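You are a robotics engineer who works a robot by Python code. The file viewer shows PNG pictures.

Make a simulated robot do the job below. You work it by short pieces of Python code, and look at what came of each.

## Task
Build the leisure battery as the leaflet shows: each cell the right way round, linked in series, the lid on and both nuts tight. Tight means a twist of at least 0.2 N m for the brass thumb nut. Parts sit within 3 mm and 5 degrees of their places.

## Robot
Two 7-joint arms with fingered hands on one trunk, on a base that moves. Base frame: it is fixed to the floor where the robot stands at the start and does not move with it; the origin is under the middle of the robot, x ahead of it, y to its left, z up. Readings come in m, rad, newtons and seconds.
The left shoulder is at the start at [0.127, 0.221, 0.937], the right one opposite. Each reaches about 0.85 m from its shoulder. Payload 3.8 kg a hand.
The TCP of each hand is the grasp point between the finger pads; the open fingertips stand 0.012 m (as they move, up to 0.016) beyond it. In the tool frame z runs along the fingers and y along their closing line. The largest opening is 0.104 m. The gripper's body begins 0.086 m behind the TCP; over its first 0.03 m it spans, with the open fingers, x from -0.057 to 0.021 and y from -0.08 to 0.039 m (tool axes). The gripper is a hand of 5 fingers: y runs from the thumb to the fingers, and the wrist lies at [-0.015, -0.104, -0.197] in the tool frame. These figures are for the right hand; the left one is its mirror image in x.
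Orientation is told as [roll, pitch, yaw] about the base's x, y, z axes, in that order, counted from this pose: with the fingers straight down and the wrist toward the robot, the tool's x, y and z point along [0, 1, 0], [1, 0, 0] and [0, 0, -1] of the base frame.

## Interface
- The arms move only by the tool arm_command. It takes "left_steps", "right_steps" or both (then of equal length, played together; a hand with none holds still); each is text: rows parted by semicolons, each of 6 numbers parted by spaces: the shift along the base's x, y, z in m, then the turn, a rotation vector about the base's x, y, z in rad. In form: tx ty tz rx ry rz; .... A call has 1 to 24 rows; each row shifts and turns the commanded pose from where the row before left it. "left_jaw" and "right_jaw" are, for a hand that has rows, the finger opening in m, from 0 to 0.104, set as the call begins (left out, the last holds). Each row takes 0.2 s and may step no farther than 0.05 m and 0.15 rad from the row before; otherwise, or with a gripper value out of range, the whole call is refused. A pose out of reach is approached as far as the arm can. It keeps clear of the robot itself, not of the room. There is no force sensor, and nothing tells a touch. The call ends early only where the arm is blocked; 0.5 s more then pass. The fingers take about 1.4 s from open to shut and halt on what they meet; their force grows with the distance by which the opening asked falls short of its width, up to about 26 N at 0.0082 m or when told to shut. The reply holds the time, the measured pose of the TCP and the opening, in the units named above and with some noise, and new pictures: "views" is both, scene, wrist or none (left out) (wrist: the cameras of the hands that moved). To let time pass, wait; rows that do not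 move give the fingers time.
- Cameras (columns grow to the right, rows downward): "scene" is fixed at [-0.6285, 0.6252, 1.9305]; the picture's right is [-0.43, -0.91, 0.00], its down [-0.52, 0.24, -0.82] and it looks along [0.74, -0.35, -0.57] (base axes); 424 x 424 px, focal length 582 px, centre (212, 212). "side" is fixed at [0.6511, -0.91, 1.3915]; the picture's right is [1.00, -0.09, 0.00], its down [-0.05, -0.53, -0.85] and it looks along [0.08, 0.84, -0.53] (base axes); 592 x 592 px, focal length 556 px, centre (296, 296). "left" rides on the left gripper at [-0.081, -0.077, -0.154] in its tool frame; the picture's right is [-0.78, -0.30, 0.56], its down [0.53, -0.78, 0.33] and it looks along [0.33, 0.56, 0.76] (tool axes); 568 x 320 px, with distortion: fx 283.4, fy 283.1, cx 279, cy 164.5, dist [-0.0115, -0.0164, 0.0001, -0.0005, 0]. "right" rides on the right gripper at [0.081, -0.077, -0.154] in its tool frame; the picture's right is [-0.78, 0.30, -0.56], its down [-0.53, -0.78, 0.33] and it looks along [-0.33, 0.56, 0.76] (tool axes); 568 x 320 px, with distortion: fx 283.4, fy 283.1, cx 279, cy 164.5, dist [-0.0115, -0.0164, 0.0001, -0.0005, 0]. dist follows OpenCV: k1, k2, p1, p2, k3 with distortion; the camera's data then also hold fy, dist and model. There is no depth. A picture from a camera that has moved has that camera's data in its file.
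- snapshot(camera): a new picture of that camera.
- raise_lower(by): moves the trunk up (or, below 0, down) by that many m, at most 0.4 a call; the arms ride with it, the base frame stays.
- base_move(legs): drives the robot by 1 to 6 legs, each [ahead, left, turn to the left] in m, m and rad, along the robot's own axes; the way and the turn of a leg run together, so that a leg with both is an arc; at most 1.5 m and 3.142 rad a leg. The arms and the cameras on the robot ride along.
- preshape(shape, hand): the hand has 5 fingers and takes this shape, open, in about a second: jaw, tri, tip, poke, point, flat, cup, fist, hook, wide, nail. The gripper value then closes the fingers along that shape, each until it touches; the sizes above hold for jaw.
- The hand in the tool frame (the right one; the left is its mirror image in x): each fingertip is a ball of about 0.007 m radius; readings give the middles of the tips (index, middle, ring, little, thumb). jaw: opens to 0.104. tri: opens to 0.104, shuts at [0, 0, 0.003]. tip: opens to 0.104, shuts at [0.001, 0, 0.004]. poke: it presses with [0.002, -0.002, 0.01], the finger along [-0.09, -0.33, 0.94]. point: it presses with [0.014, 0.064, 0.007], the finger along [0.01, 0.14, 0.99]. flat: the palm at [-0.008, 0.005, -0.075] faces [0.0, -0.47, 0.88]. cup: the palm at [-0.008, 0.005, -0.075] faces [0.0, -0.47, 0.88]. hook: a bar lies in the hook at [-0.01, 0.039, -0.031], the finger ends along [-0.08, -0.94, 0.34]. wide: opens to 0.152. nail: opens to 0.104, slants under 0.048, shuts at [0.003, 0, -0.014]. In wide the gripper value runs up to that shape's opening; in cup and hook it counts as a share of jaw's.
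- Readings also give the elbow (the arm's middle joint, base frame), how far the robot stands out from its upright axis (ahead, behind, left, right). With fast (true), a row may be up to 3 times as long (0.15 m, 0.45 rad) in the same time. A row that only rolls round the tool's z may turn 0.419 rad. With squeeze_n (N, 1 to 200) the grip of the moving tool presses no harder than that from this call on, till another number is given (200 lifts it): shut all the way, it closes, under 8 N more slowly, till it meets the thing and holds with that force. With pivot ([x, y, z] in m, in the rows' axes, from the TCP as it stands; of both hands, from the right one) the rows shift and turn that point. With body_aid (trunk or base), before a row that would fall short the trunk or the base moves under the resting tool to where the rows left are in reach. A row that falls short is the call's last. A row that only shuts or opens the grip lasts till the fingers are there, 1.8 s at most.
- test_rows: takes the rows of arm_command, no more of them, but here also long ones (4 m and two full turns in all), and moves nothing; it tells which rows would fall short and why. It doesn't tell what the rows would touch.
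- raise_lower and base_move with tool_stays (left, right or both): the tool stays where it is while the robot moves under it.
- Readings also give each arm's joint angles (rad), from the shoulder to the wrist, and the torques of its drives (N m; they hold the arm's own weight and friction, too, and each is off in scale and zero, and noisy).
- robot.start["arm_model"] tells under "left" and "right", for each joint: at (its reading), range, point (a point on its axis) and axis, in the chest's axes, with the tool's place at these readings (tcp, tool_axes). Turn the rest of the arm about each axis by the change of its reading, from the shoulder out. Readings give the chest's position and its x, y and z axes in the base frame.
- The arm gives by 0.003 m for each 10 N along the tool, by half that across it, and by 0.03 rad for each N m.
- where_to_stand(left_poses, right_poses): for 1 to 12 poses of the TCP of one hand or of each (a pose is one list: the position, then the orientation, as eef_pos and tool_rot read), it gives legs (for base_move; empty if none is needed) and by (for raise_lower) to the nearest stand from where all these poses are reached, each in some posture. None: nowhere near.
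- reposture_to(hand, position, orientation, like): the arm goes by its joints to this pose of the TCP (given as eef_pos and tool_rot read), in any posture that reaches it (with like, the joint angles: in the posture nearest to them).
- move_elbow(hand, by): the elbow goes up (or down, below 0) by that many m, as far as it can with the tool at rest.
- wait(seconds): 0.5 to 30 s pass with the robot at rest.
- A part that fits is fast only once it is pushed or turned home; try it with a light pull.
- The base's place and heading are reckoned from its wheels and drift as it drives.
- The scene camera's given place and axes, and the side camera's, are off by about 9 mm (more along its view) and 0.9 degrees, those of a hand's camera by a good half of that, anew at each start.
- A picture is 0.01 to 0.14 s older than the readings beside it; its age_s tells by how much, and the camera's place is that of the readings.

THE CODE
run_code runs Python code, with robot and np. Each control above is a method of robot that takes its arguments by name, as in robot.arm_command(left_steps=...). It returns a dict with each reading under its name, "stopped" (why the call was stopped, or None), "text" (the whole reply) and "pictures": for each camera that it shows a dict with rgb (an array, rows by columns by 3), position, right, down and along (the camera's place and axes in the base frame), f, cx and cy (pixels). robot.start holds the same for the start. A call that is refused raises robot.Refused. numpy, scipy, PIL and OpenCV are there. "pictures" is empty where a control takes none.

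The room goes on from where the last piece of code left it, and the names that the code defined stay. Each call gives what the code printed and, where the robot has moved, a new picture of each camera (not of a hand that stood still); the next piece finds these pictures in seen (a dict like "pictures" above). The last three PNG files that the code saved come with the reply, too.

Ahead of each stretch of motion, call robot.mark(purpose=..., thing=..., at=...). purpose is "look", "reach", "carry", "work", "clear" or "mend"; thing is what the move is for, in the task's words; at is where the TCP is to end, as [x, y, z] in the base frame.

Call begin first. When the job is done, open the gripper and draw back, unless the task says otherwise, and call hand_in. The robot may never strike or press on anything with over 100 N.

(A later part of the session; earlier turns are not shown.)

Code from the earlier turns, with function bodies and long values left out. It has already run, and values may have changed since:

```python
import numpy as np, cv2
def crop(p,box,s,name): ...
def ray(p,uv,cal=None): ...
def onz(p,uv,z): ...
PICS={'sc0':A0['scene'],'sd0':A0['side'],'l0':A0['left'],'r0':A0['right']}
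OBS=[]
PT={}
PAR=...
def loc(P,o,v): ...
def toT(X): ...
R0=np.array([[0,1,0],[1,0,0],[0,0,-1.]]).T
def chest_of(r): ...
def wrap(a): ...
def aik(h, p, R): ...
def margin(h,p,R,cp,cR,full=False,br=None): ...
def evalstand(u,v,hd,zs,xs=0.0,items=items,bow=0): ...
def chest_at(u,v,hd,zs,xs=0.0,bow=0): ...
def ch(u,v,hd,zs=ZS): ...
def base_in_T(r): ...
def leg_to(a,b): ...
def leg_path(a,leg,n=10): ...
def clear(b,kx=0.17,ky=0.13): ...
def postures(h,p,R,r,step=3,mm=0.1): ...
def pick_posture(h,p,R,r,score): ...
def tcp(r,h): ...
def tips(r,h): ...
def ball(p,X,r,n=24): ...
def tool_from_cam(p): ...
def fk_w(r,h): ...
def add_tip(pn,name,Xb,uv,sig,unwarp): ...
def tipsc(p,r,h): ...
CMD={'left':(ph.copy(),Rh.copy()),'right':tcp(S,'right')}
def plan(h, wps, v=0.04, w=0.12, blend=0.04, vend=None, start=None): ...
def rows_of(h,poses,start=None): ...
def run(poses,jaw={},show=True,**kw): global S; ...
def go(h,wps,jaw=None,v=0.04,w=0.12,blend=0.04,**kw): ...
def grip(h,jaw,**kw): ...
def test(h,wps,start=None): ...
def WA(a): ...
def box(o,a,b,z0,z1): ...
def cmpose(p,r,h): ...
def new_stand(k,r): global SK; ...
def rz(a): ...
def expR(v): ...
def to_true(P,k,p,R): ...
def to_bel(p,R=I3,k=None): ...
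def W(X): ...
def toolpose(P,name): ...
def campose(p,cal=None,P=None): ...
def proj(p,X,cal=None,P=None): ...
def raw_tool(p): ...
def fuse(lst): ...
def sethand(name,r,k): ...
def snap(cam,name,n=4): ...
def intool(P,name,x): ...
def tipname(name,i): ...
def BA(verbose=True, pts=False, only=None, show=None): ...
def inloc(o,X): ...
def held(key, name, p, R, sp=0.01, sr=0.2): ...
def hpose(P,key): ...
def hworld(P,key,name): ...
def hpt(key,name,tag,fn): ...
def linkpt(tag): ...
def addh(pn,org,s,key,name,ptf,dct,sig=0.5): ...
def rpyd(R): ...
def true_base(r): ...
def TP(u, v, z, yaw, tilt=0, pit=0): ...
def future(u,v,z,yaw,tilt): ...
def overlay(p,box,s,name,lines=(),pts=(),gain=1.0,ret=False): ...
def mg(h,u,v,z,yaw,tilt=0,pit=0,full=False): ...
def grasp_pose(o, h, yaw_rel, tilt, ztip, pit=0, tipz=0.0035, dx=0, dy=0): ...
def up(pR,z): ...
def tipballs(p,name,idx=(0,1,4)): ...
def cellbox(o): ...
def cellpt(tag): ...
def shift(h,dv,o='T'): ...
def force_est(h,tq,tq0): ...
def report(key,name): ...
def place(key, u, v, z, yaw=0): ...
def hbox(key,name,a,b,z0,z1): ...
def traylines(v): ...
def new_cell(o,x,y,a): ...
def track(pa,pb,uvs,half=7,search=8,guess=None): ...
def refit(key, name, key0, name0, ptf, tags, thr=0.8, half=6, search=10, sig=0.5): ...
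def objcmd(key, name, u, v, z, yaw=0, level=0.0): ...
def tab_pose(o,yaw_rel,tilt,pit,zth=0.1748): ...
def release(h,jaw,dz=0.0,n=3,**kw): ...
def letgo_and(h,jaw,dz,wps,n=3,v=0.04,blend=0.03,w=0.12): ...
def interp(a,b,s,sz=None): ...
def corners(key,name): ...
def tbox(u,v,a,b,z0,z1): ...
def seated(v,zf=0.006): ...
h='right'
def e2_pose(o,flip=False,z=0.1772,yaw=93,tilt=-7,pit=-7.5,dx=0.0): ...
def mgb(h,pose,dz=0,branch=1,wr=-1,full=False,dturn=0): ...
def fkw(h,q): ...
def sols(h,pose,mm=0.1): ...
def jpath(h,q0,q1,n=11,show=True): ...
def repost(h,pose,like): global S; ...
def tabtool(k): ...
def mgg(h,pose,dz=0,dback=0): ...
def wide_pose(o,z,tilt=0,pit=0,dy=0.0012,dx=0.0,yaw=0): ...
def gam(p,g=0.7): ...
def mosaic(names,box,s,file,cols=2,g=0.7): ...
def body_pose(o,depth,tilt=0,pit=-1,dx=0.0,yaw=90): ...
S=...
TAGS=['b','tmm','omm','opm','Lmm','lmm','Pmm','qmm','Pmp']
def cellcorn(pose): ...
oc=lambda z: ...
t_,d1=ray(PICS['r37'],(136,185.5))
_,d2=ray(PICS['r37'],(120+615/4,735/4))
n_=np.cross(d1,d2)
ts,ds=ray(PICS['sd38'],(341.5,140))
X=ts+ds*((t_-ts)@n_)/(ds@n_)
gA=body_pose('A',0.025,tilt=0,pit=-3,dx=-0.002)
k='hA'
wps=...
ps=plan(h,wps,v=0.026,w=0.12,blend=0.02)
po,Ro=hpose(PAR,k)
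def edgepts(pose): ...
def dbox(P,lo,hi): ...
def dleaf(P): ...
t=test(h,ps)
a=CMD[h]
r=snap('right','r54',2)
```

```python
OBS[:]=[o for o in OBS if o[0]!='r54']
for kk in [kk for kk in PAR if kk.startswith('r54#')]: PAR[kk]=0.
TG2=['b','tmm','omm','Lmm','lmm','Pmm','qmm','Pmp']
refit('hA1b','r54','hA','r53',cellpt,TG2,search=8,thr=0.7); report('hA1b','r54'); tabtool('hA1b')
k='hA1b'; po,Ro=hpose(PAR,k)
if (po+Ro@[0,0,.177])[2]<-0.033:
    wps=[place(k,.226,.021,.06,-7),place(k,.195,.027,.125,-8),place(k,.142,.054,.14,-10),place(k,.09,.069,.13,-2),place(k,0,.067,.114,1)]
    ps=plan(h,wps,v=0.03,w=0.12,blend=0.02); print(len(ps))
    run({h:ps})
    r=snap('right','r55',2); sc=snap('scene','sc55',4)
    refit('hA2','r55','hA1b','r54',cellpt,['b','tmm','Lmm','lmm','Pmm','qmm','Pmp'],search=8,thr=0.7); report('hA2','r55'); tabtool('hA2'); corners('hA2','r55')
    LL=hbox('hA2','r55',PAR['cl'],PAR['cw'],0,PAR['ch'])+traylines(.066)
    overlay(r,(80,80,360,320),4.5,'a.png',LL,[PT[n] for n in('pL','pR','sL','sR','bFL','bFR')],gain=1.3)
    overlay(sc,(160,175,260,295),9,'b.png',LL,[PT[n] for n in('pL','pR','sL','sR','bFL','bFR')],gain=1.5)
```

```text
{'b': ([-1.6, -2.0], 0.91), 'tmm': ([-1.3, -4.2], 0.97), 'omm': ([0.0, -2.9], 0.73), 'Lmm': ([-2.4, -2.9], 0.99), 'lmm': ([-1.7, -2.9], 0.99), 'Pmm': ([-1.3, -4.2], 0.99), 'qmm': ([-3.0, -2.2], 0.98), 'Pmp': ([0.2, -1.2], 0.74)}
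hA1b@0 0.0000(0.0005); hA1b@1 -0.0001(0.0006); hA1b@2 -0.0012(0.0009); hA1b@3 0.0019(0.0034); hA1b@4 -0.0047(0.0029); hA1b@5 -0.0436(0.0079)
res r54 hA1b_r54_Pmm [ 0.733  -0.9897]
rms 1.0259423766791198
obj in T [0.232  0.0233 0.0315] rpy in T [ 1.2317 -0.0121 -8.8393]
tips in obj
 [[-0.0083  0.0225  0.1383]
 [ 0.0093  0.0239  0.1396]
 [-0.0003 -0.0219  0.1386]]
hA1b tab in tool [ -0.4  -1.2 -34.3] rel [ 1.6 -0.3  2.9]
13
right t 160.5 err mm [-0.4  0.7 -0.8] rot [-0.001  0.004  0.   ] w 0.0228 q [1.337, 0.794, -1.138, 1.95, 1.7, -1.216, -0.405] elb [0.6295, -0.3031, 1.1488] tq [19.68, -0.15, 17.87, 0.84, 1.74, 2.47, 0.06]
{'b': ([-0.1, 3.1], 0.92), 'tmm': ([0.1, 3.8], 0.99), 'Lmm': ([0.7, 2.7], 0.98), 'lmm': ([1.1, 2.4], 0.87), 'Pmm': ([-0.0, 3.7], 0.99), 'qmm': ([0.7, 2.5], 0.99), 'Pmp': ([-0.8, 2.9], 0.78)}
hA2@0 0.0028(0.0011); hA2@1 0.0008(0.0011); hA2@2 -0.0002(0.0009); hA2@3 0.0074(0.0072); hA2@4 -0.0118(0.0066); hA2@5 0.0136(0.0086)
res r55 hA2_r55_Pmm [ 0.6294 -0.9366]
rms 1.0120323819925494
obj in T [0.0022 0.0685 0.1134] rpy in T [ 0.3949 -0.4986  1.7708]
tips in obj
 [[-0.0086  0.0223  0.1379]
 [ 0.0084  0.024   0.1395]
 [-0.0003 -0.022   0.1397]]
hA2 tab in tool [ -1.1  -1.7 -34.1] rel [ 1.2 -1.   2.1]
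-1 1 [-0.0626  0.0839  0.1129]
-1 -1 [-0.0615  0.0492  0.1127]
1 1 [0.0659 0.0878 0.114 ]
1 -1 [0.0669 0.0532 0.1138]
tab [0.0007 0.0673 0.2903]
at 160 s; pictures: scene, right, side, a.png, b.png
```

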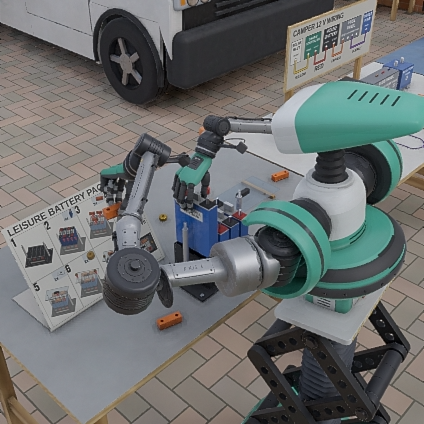

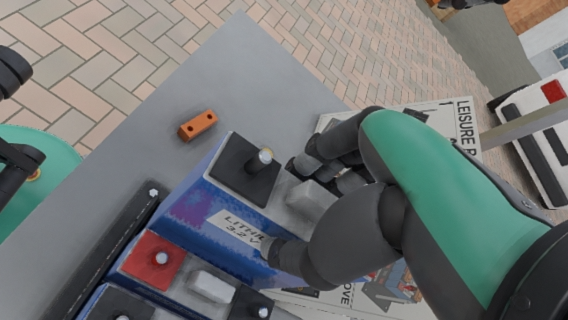

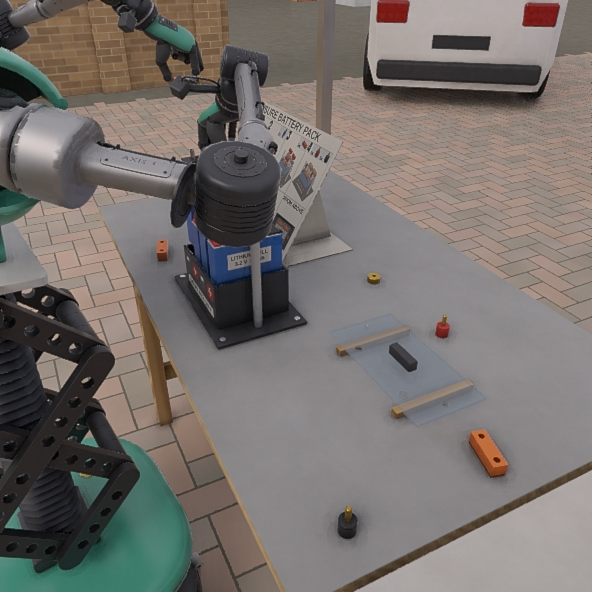

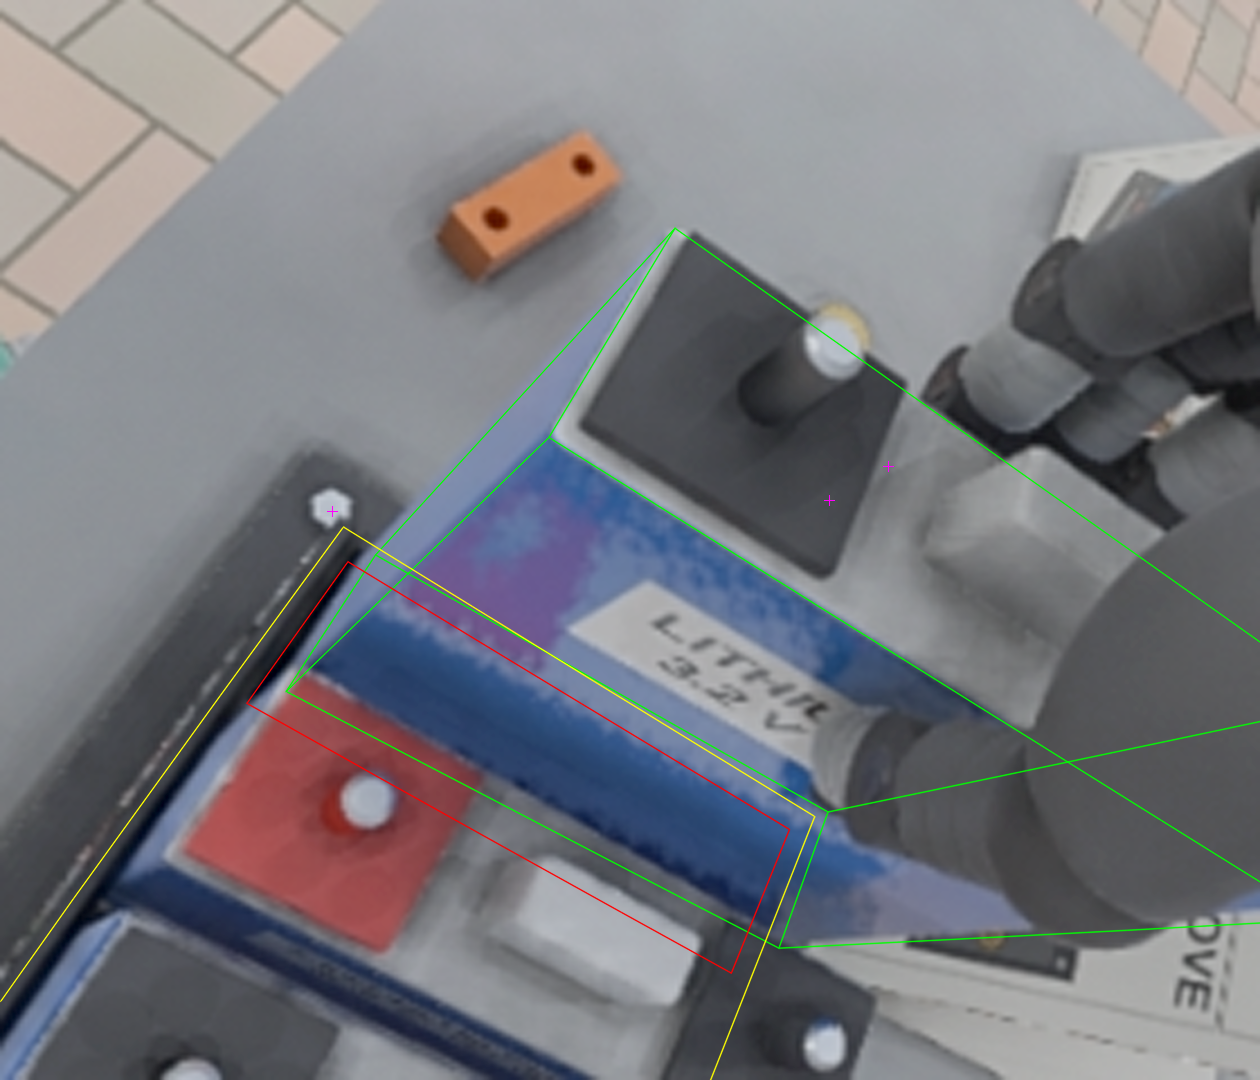

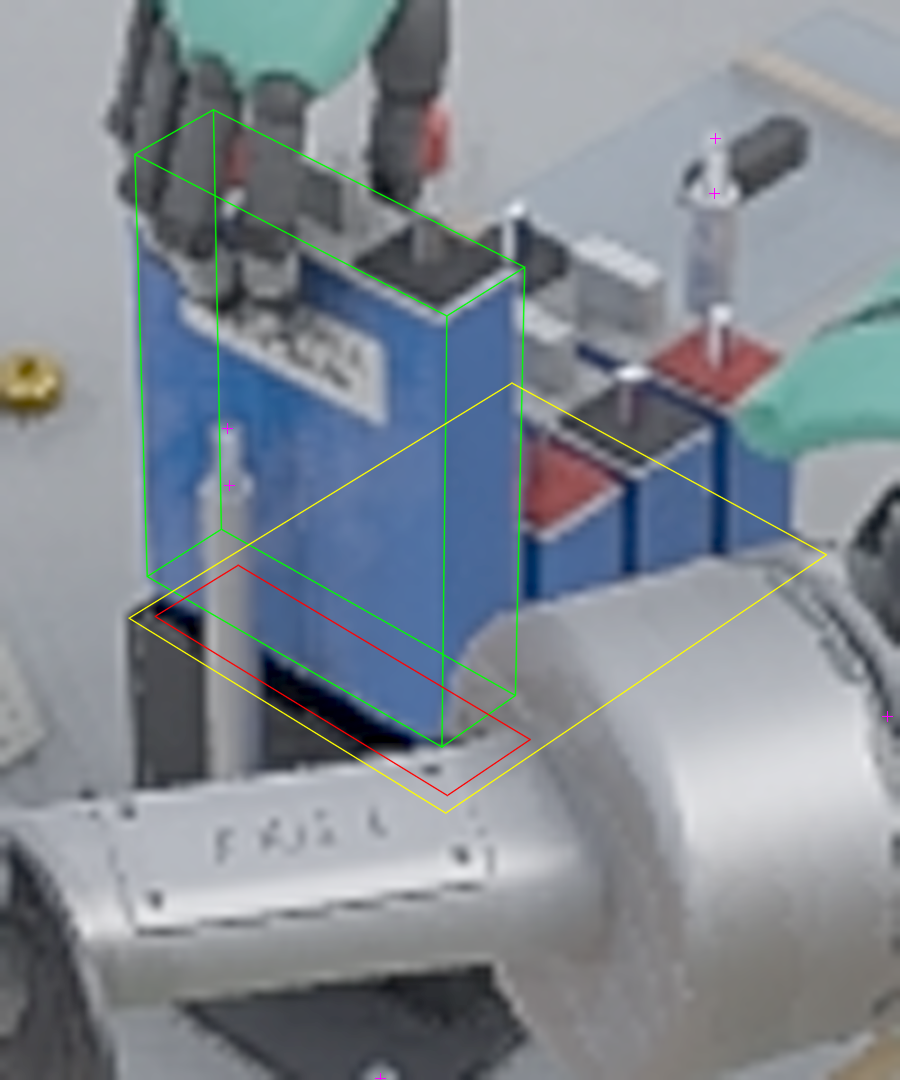

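```python
oc=lambda z: objcmd('hA2','r55',0.0,0.0655,z,yaw=0.0,level=1.0)
a=CMD[h]
run({h:[interp(a,oc(.110),.6),oc(.108),oc(.104),oc(.098),oc(.089),oc(.076),oc(.062),oc(.052),oc(.0475)]})
r=snap('right','r56',2); sc=snap('scene','sc56',4)
refit('hA3','r56','hA2','r55',cellpt,['b','tmm','Lmm','lmm','Pmm','qmm','Pmp'],search=8,thr=0.7); report('hA3','r56'); tabtool('hA3')
print(toT(intool(PAR,'r56',PICS['r56']['tips'][4])),S['right_fingertips'])
LL=hbox('hA3','r56',PAR['cl'],PAR['cw'],0,PAR['ch'])+traylines(.066)
overlay(r,(80,80,360,320),4.5,'a.png',LL,[PT[n] for n in('pL','pR','sL','sR','bFL','bFR')],gain=1.3)
crop(sc,(160,175,260,295),9,'b.png')
```

```text
right t 162.6 err mm [ 2.6  0.2 -0.3] rot [ 0.005  0.003 -0.008] w 0.0224 q [1.229, 0.817, -1.208, 1.951, 1.595, -1.098, -0.424] elb [0.621, -0.3123, 1.1263] tq [18.02, -2.65, 14.93, 4.02, 2.52, 2.14, 0.0]
{'b': ([1.5, 1.0], 0.95), 'tmm': ([0.9, 0.4], 0.97), 'Lmm': ([1.0, -0.3], 0.86), 'lmm': ([1.3, -0.9], 0.79), 'Pmm': ([1.0, 0.6], 0.99), 'qmm': ([0.6, 0.8], 0.99), 'Pmp': ([1.1, 0.1], 0.99)}
hA3@0 0.0002(0.0012); hA3@1 0.0032(0.0011); hA3@2 0.0004(0.0010); hA3@3 0.0199(0.0072); hA3@4 0.0020(0.0068); hA3@5 -0.0011(0.0089)
res r56 hA3_r56_b [-1.2191  0.7002]
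rms 1.1995269818033103
obj in T [0.0031 0.069  0.0479] rpy in T [ 1.5121  0.0095 -0.5358]
tips in obj
 [[-0.0091  0.0218  0.137 ]
 [ 0.0093  0.0224  0.1389]
 [-0.0014 -0.0227  0.1399]]
hA3 tab in tool [ -1.6  -2.1 -34.5] rel [ 0.1 -0.9  2.1]
[0.0016 0.0426 0.1871] [[0.006, 0.02, 0.0056], [-0.0123, 0.0199, 0.0035], [-0.027, 0.0212, 0.0006], [-0.0424, 0.0208, -0.0119], [0.0, -0.0248, 0.0026]]
at 163 s; pictures: scene, right, side, a.png, b.png
```

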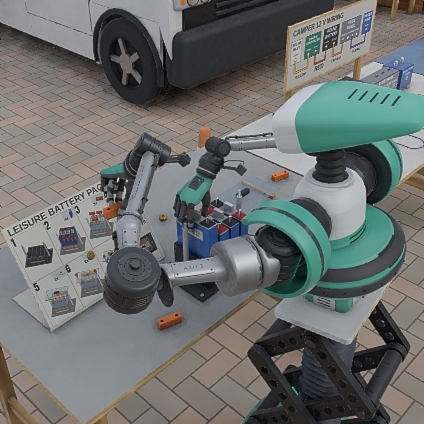

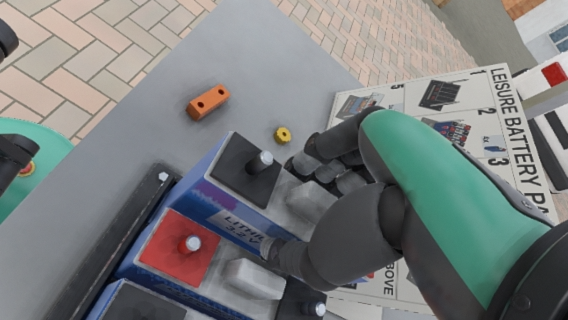

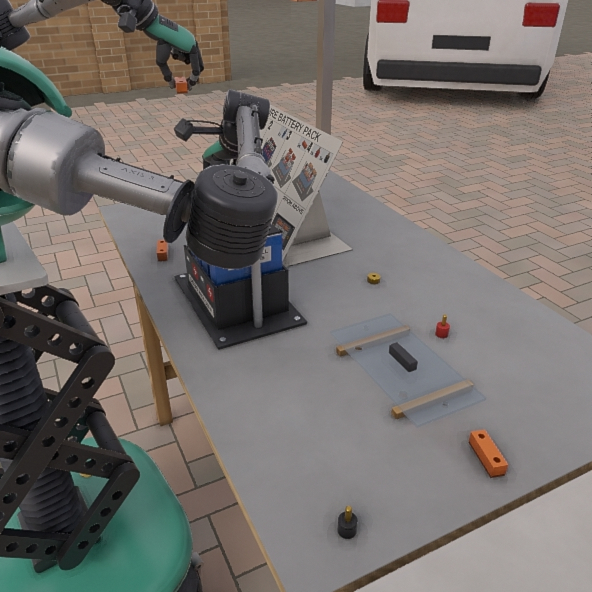

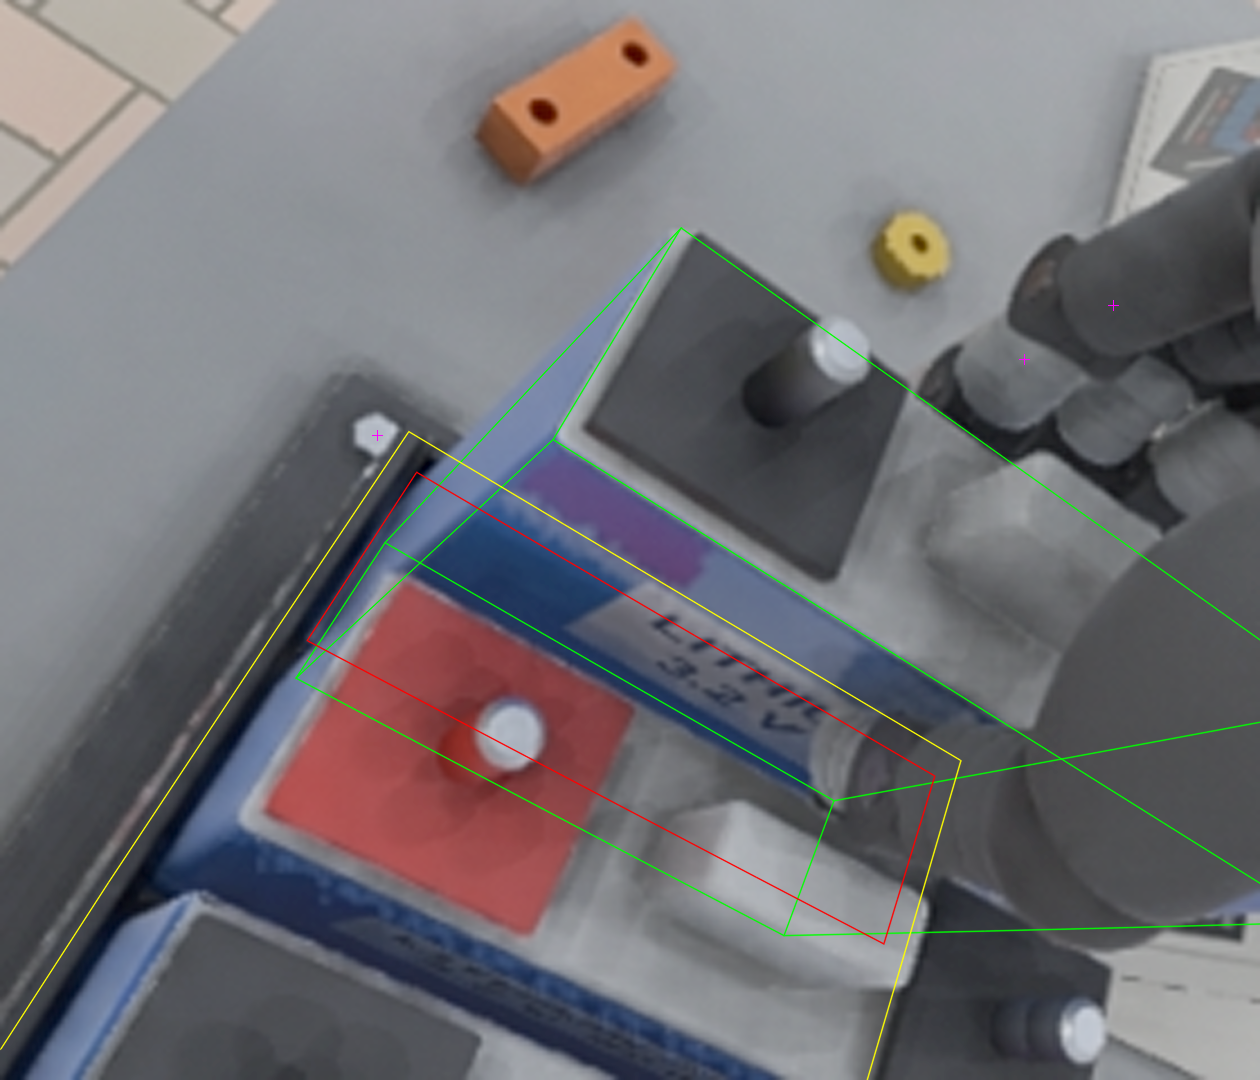

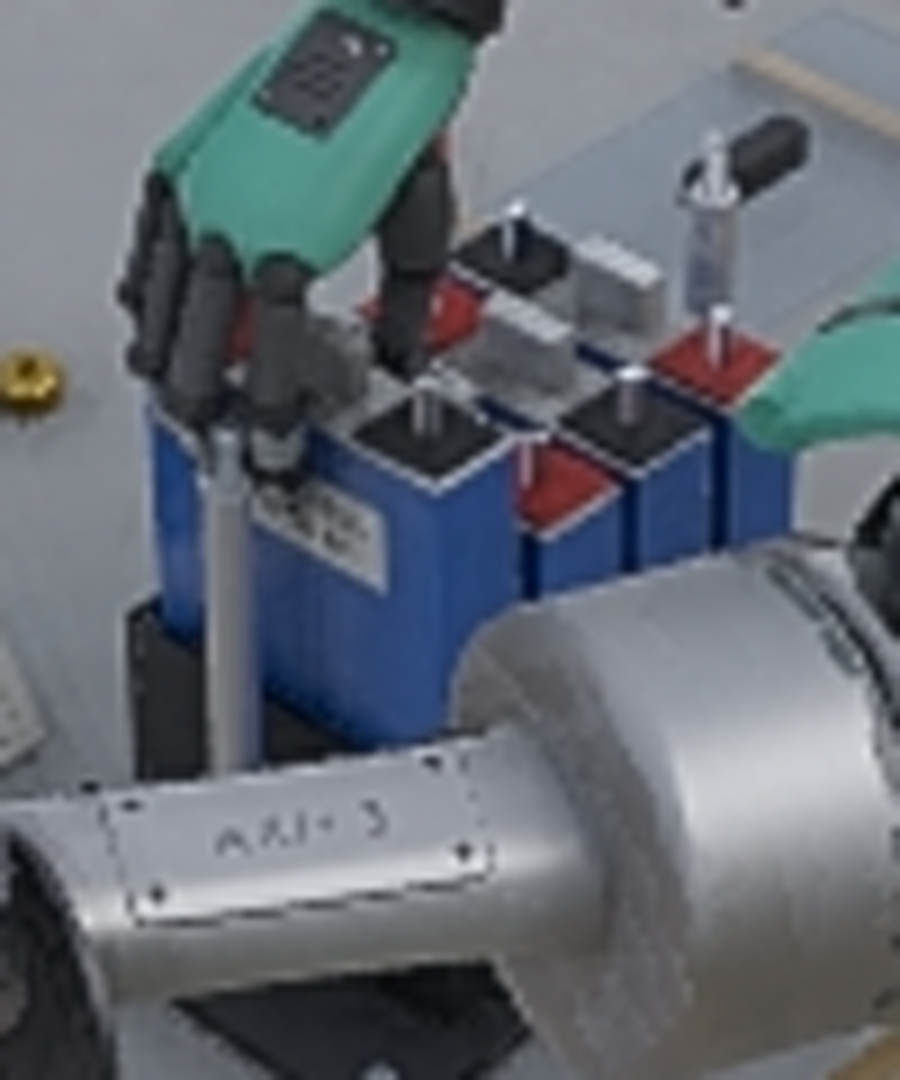

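```python
c=up(CMD[h],-.001)
robot.mark(purpose='carry',thing='cell for slot 1: let it slide down into its slot',at=[float(x) for x in c[0]])
run({h:[c,c,c]},{h:0.0},squeeze_n=17)
r=snap('right','r57',2); print(S['right_fingertips'])
L=[];P_=[]
for v in(.066,.022,-.022,-.066):
    a,b=seated(v,0.008); L+=a; P_+=b
overlay(r,(80,80,360,320),4.5,'a.png',L,P_+[PT['pL'],PT['bFL']],gain=1.3)
```

```text
right t 163.7 err mm [ 2.5 -0.1  0.4] rot [ 0.005  0.002 -0.008] w 0.0241 q [1.227, 0.82, -1.208, 1.957, 1.592, -1.094, -0.424] elb [0.6191, -0.3163, 1.1251] tq [16.81, -2.58, 14.58, 3.73, 2.97, 1.82, 0.0]
[[0.0061, 0.0205, 0.0051], [-0.0112, 0.0208, 0.0041], [-0.027, 0.0212, 0.0006], [-0.0424, 0.0208, -0.0119], [-0.0012, -0.0251, 0.0028]]
at 164 s; pictures: scene, side, a.png
```

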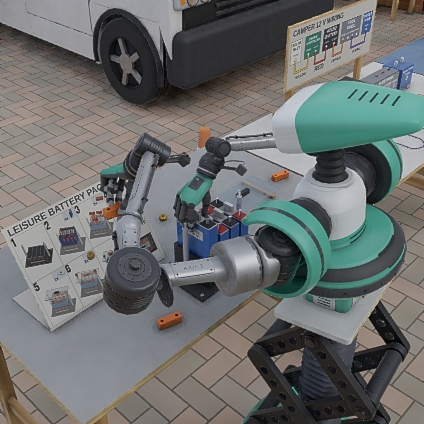

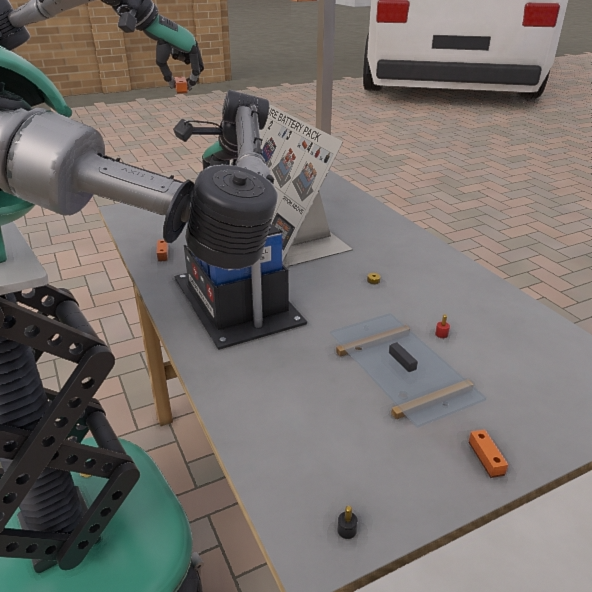

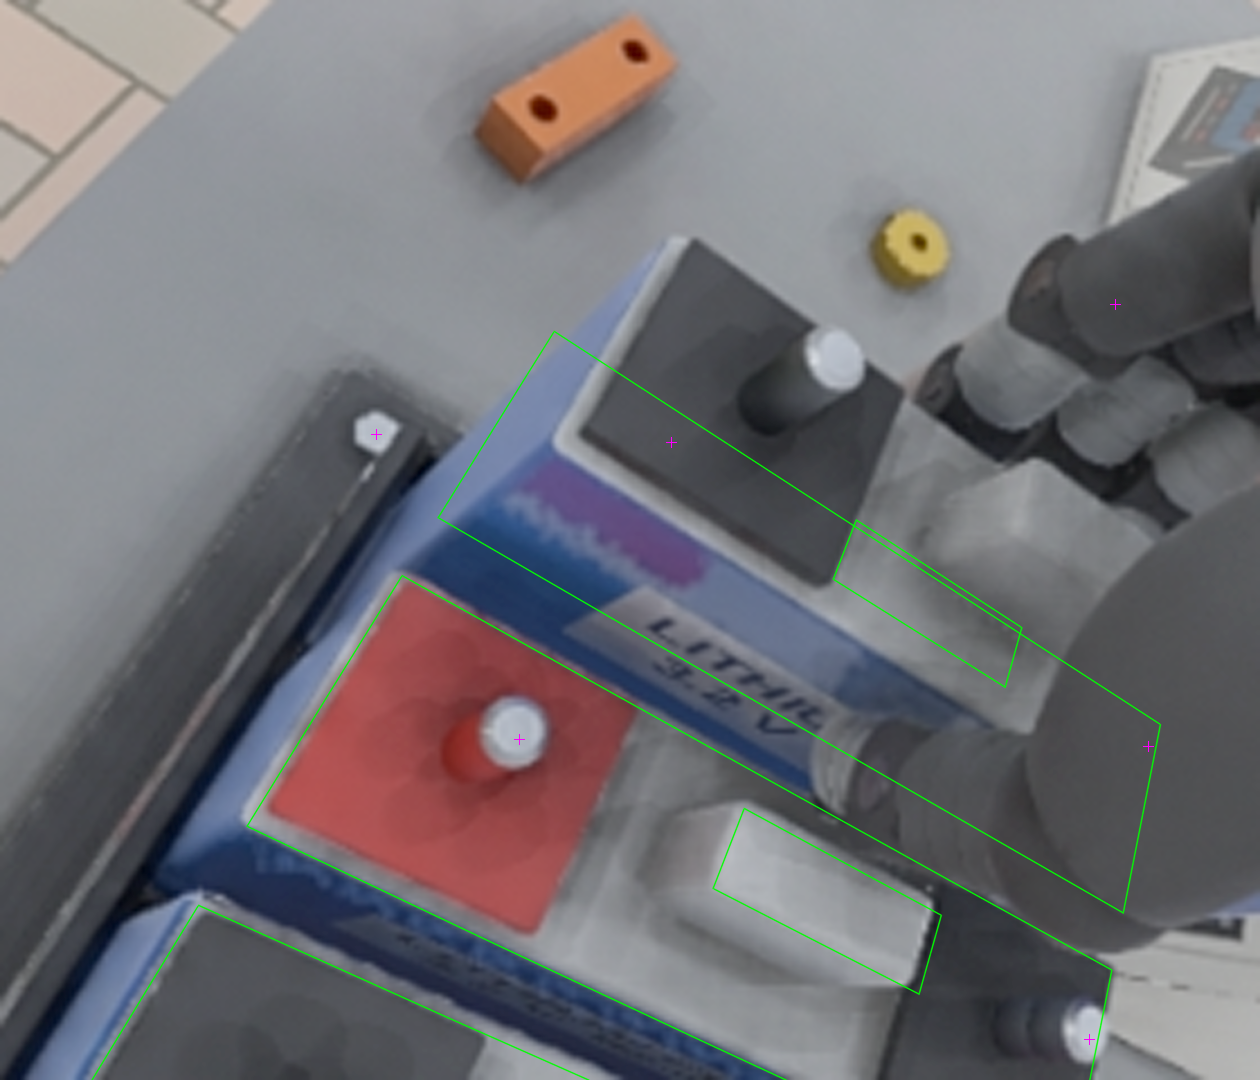

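```python
run({h:[c,c,c]},{h:0.0},squeeze_n=13.5)
r=snap('right','r58',2); print(S['right_fingertips'])
overlay(r,(80,80,360,320),4.5,'a.png',L,P_+[PT['pL'],PT['bFL']],gain=1.3)
```

```text
right t 164.9 err mm [-0.3  1.5  5.1] rot [ 0.005 -0.002 -0.003] w 0.0189 q [1.236, 0.815, -1.206, 1.958, 1.597, -1.105, -0.421] elb [0.6245, -0.3112, 1.1283] tq [13.65, -1.28, 10.55, 2.2, 1.43, 0.98, -0.05]
[[0.0056, 0.0112, 0.0035], [-0.0111, 0.0126, 0.0017], [-0.028, 0.019, -0.0004], [-0.0426, 0.0186, -0.0117], [-0.0008, -0.0119, 0.0018]]
at 165 s; pictures: scene, right, side, a.png
```

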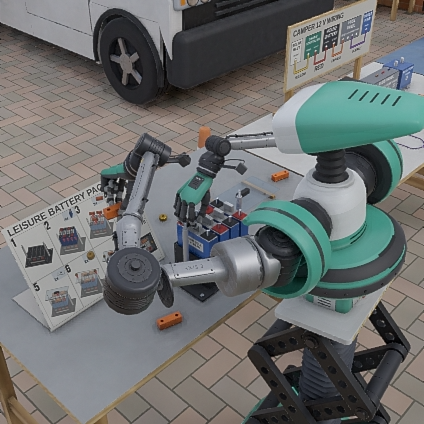

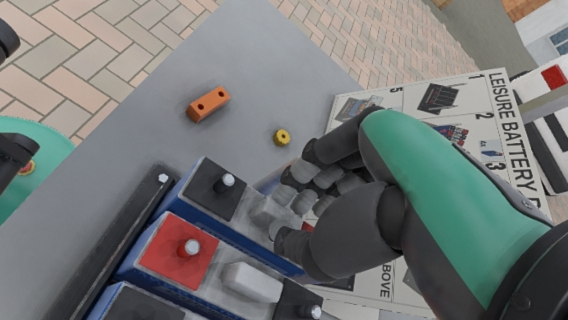

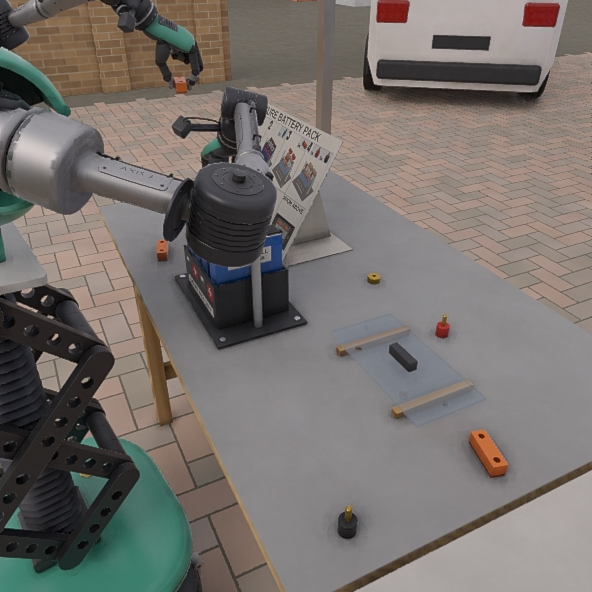

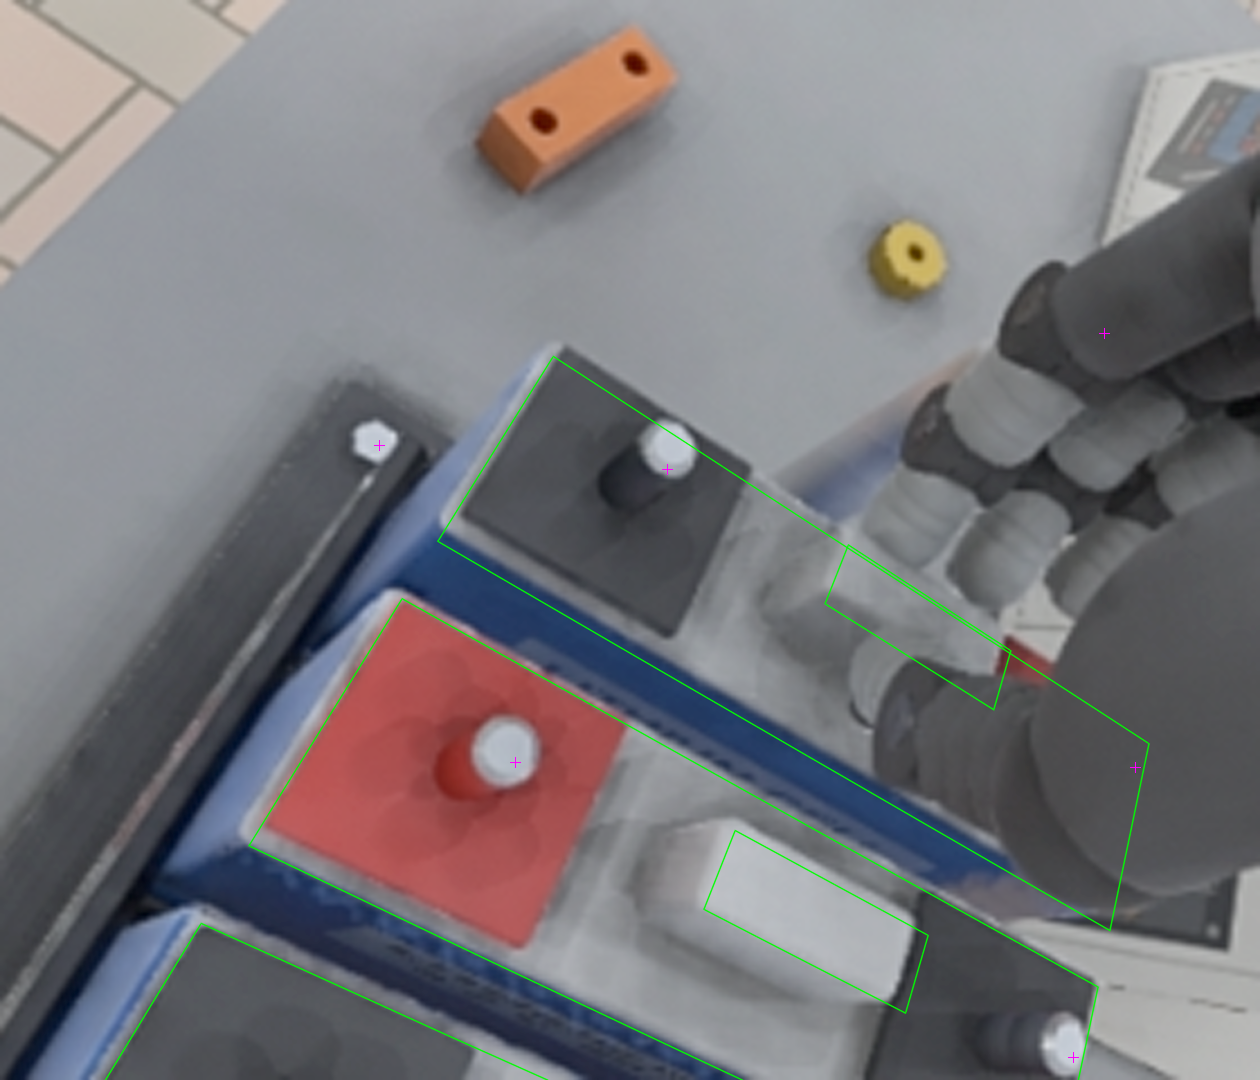

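```python
l8=snap('left','l8',4)
print([(o[1],o[2]) for o in OBS if o[0]=='l5'])
refit('hLa','l8','hL2','l5',linkpt,['tmm','tmp','omp','omm','a','b'],thr=0.6,half=5,search=4); report('hLa','l8')
p_,R_=hpose(PAR,'hLa'); print(p_,np.round(R_,3))
overlay(l8,(220,150,350,270),9,'a.png',hbox('hLa','l8',PAR['ll'],PAR['lw'],0,PAR['lh'])+tipballs(l8,'l8'))
for yw in(90,-90):
    ps_=place('hLa',.045,.044,.2,yw); print(yw,toT(ps_[0]),rpyd(rz(-PAR['T_a'])@ps_[1]@R0.T),margin('left',*ps_,*chest_of(S),full=True))
print(toT(loc(PAR,'L3',[0,0,0])),np.degrees(PAR['L3_a']-PAR['T_a']),toT(loc(PAR,'L1',[0,0,0])),np.degrees(PAR['L1_a']-PAR['T_a']))
print([(o[0],o[1]) for o in OBS if o[1].startswith('L3')])
```

```text
[('hL2_l5_tmm', array([293.7143, 184.    ])), ('hL2_l5_tmp', array([304.7143, 214.1429])), ('hL2_l5_omp', array([331.    , 214.1429])), ('hL2_l5_omm', array([317.5714, 186.5714])), ('hL2_l5_b', array([289.    , 208.1429])), ('hL2_l5_a', array([255.1429, 242.1429]))]
{'tmm': ([-1.4, -4.0], 0.33), 'tmp': ([-4.0, 2.5], 0.84), 'omp': ([-1.0, -1.5], 0.76), 'omm': ([-0.3, -0.7], 0.95), 'a': ([0.5, 0.2], 0.95), 'b': ([-0.3, -0.4], 0.89)}
hLa@0 -0.0033(0.0014); hLa@1 0.0016(0.0009); hLa@2 0.0024(0.0012); hLa@3 0.0107(0.0194); hLa@4 0.0666(0.0153); hLa@5 -0.0133(0.0121)
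res l8 hLa_l8_tmp [ 1.0998 -1.7369]
res l8 hLa_l8_omp [-0.0102  1.9575]
res l8 hLa_l8_b [-1.9526  0.7954]
rms 2.2749281422693843
obj in T [0.0116 0.3136 0.3492] rpy in T [ 1.3219  4.9269 76.0138]
tips in obj
 [[-0.0062 -0.0171  0.0044]
 [ 0.0099 -0.0165  0.0121]
 [ 0.0003  0.0147  0.0089]]
[-0.0051 -0.0031  0.0108] [[ 0.908  0.006  0.419]
 [-0.003 -1.     0.022]
 [ 0.419 -0.021 -0.908]]
90 [0.0465 0.047  0.2122] [24.8055 -1.2634 -0.1265] (np.float64(0.4146465178479639), array([ 1.8937,  0.0252, -1.8632,  1.6812,  1.0701, -1.5925,  1.395 ]), array([0.3804, 0.2588, 1.2679]))
-90 [0.0409 0.0469 0.2122] [ 24.8055  -1.2634 179.8735] (np.float64(0.3201752114030807), array([ 1.8745, -0.0436, -2.1858,  0.8525, -0.299 ,  1.687 ,  0.3747]), array([0.3894, 0.2456, 1.2535]))
[ 0.1658 -0.5402  0.    ] 74.38805005679488 [-0.0826  0.2594  0.    ] 73.77203349570634
[('r0', 'L3a'), ('sd0', 'L3a'), ('sd0', 'L3b'), ('sc0', 'L3a'), ('sc0', 'L3b'), ('l1', 'L3b'), ('l1', 'L3a'), ('r1', 'L3a'), ('r1', 'L3b'), ('l2', 'L3b'), ('l2', 'L3a')]
at 165 s; pictures: a.png
```

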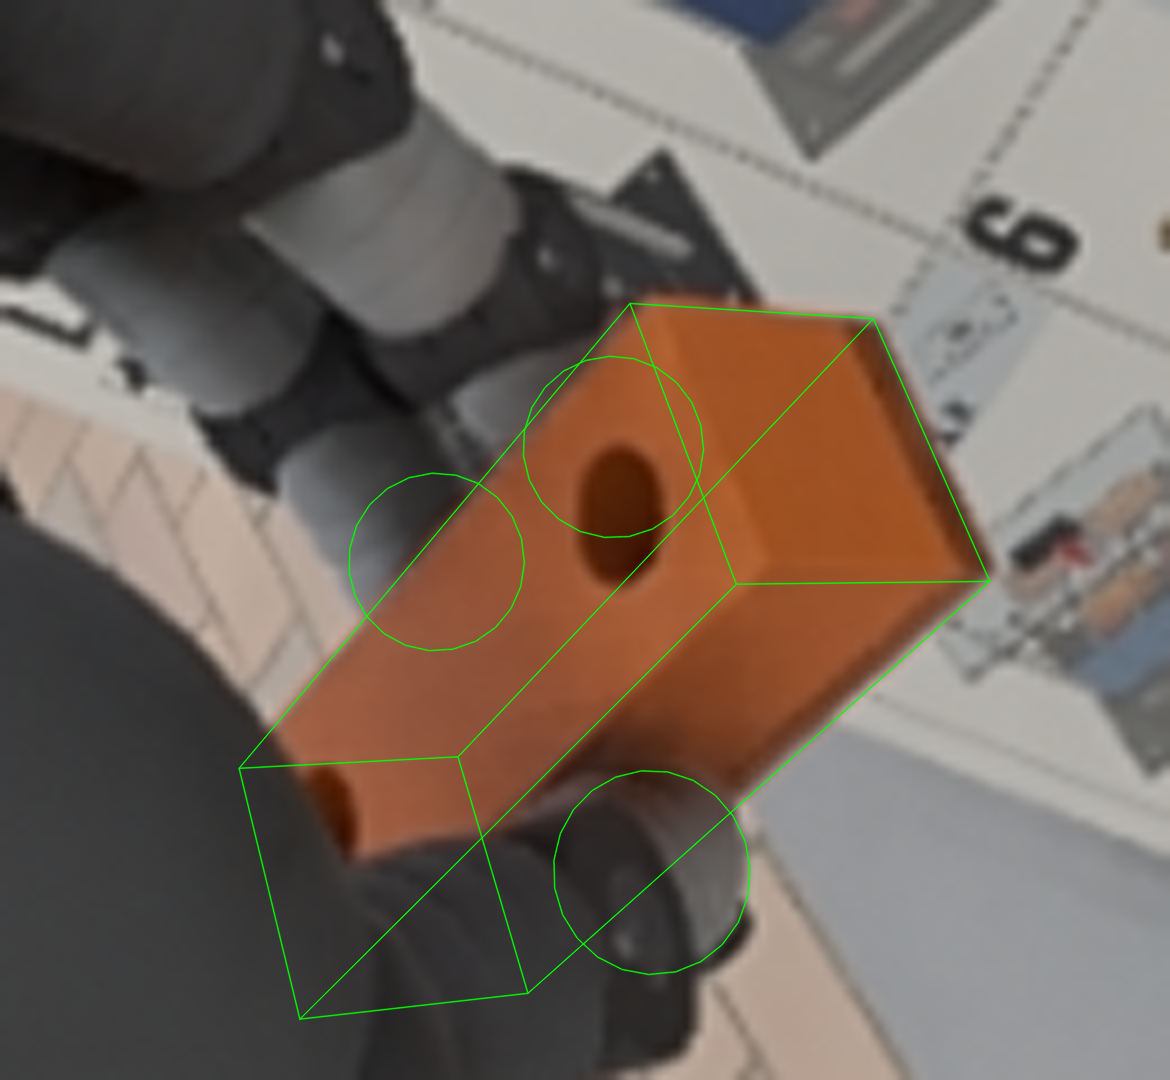

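```python
OBS[:]=[o for o in OBS if o[0]!='l8']
addh('l8',(220,150),9,'hLa','l8',linkpt,{'tmm':(652,293),'tmp':(763,573),'omp':(992,573),'omm':(873,318),'b':(620,515)},0.4)
addh('l8',(220,150),9,'hLa','l8',linkpt,{'a':(318,830)},0.9)
BA(only=['l8'],show=['hLa@']); report('hLa','l8')
overlay(l8,(220,150,350,270),9,'a.png',hbox('hLa','l8',PAR['ll'],PAR['lw'],0,PAR['lh'])+tipballs(l8,'l8'))
for yw in(90,):
    ps_=place('hLa',.045,.044,.2,yw); print(yw,toT(ps_[0]),rpyd(rz(-PAR['T_a'])@ps_[1]@R0.T))
for tilt in(-20,-10,0,10,20):
    print(tilt,[mgg('right',TP(u,v,z,yw,tilt,0)) for u,v,z,yw in[(.166,-.54,.012,-15.6),(.1,-.3,.2,-8),(.045,-.044,.24,0),(.045,-.044,.186,0)]])
crop(PICS['r45'],(60,50,160,120),10,'b.png'); crop(PICS['r38'],(220,150,290,220),12,'c.png')
```

```text
hLa@0 -0.0007(0.0009); hLa@1 -0.0004(0.0008); hLa@2 0.0008(0.0010); hLa@3 -0.0121(0.0110); hLa@4 0.0013(0.0111); hLa@5 -0.0037(0.0115)
rms 0.6640519580506279
obj in T [0.0141 0.3156 0.3475] rpy in T [ 0.0483  1.1766 76.4959]
tips in obj
 [[-0.0087 -0.0151  0.006 ]
 [ 0.0079 -0.0149  0.0127]
 [-0.0016  0.0165  0.0108]]
90 [0.0449 0.0451 0.2137] [21.0514  0.0077 -0.6119]
-20 [1.05, 0.41, 0.35, 0.37]
-10 [0.99, 0.42, 0.29, 0.3]
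0 [0.88, 0.44, 0.23, 0.24]
10 [0.72, 0.48, 0.19, 0.21]
20 [0.41, 0.52, 0.17, 0.19]
at 165 s; pictures: a.png, b.png, c.png
```

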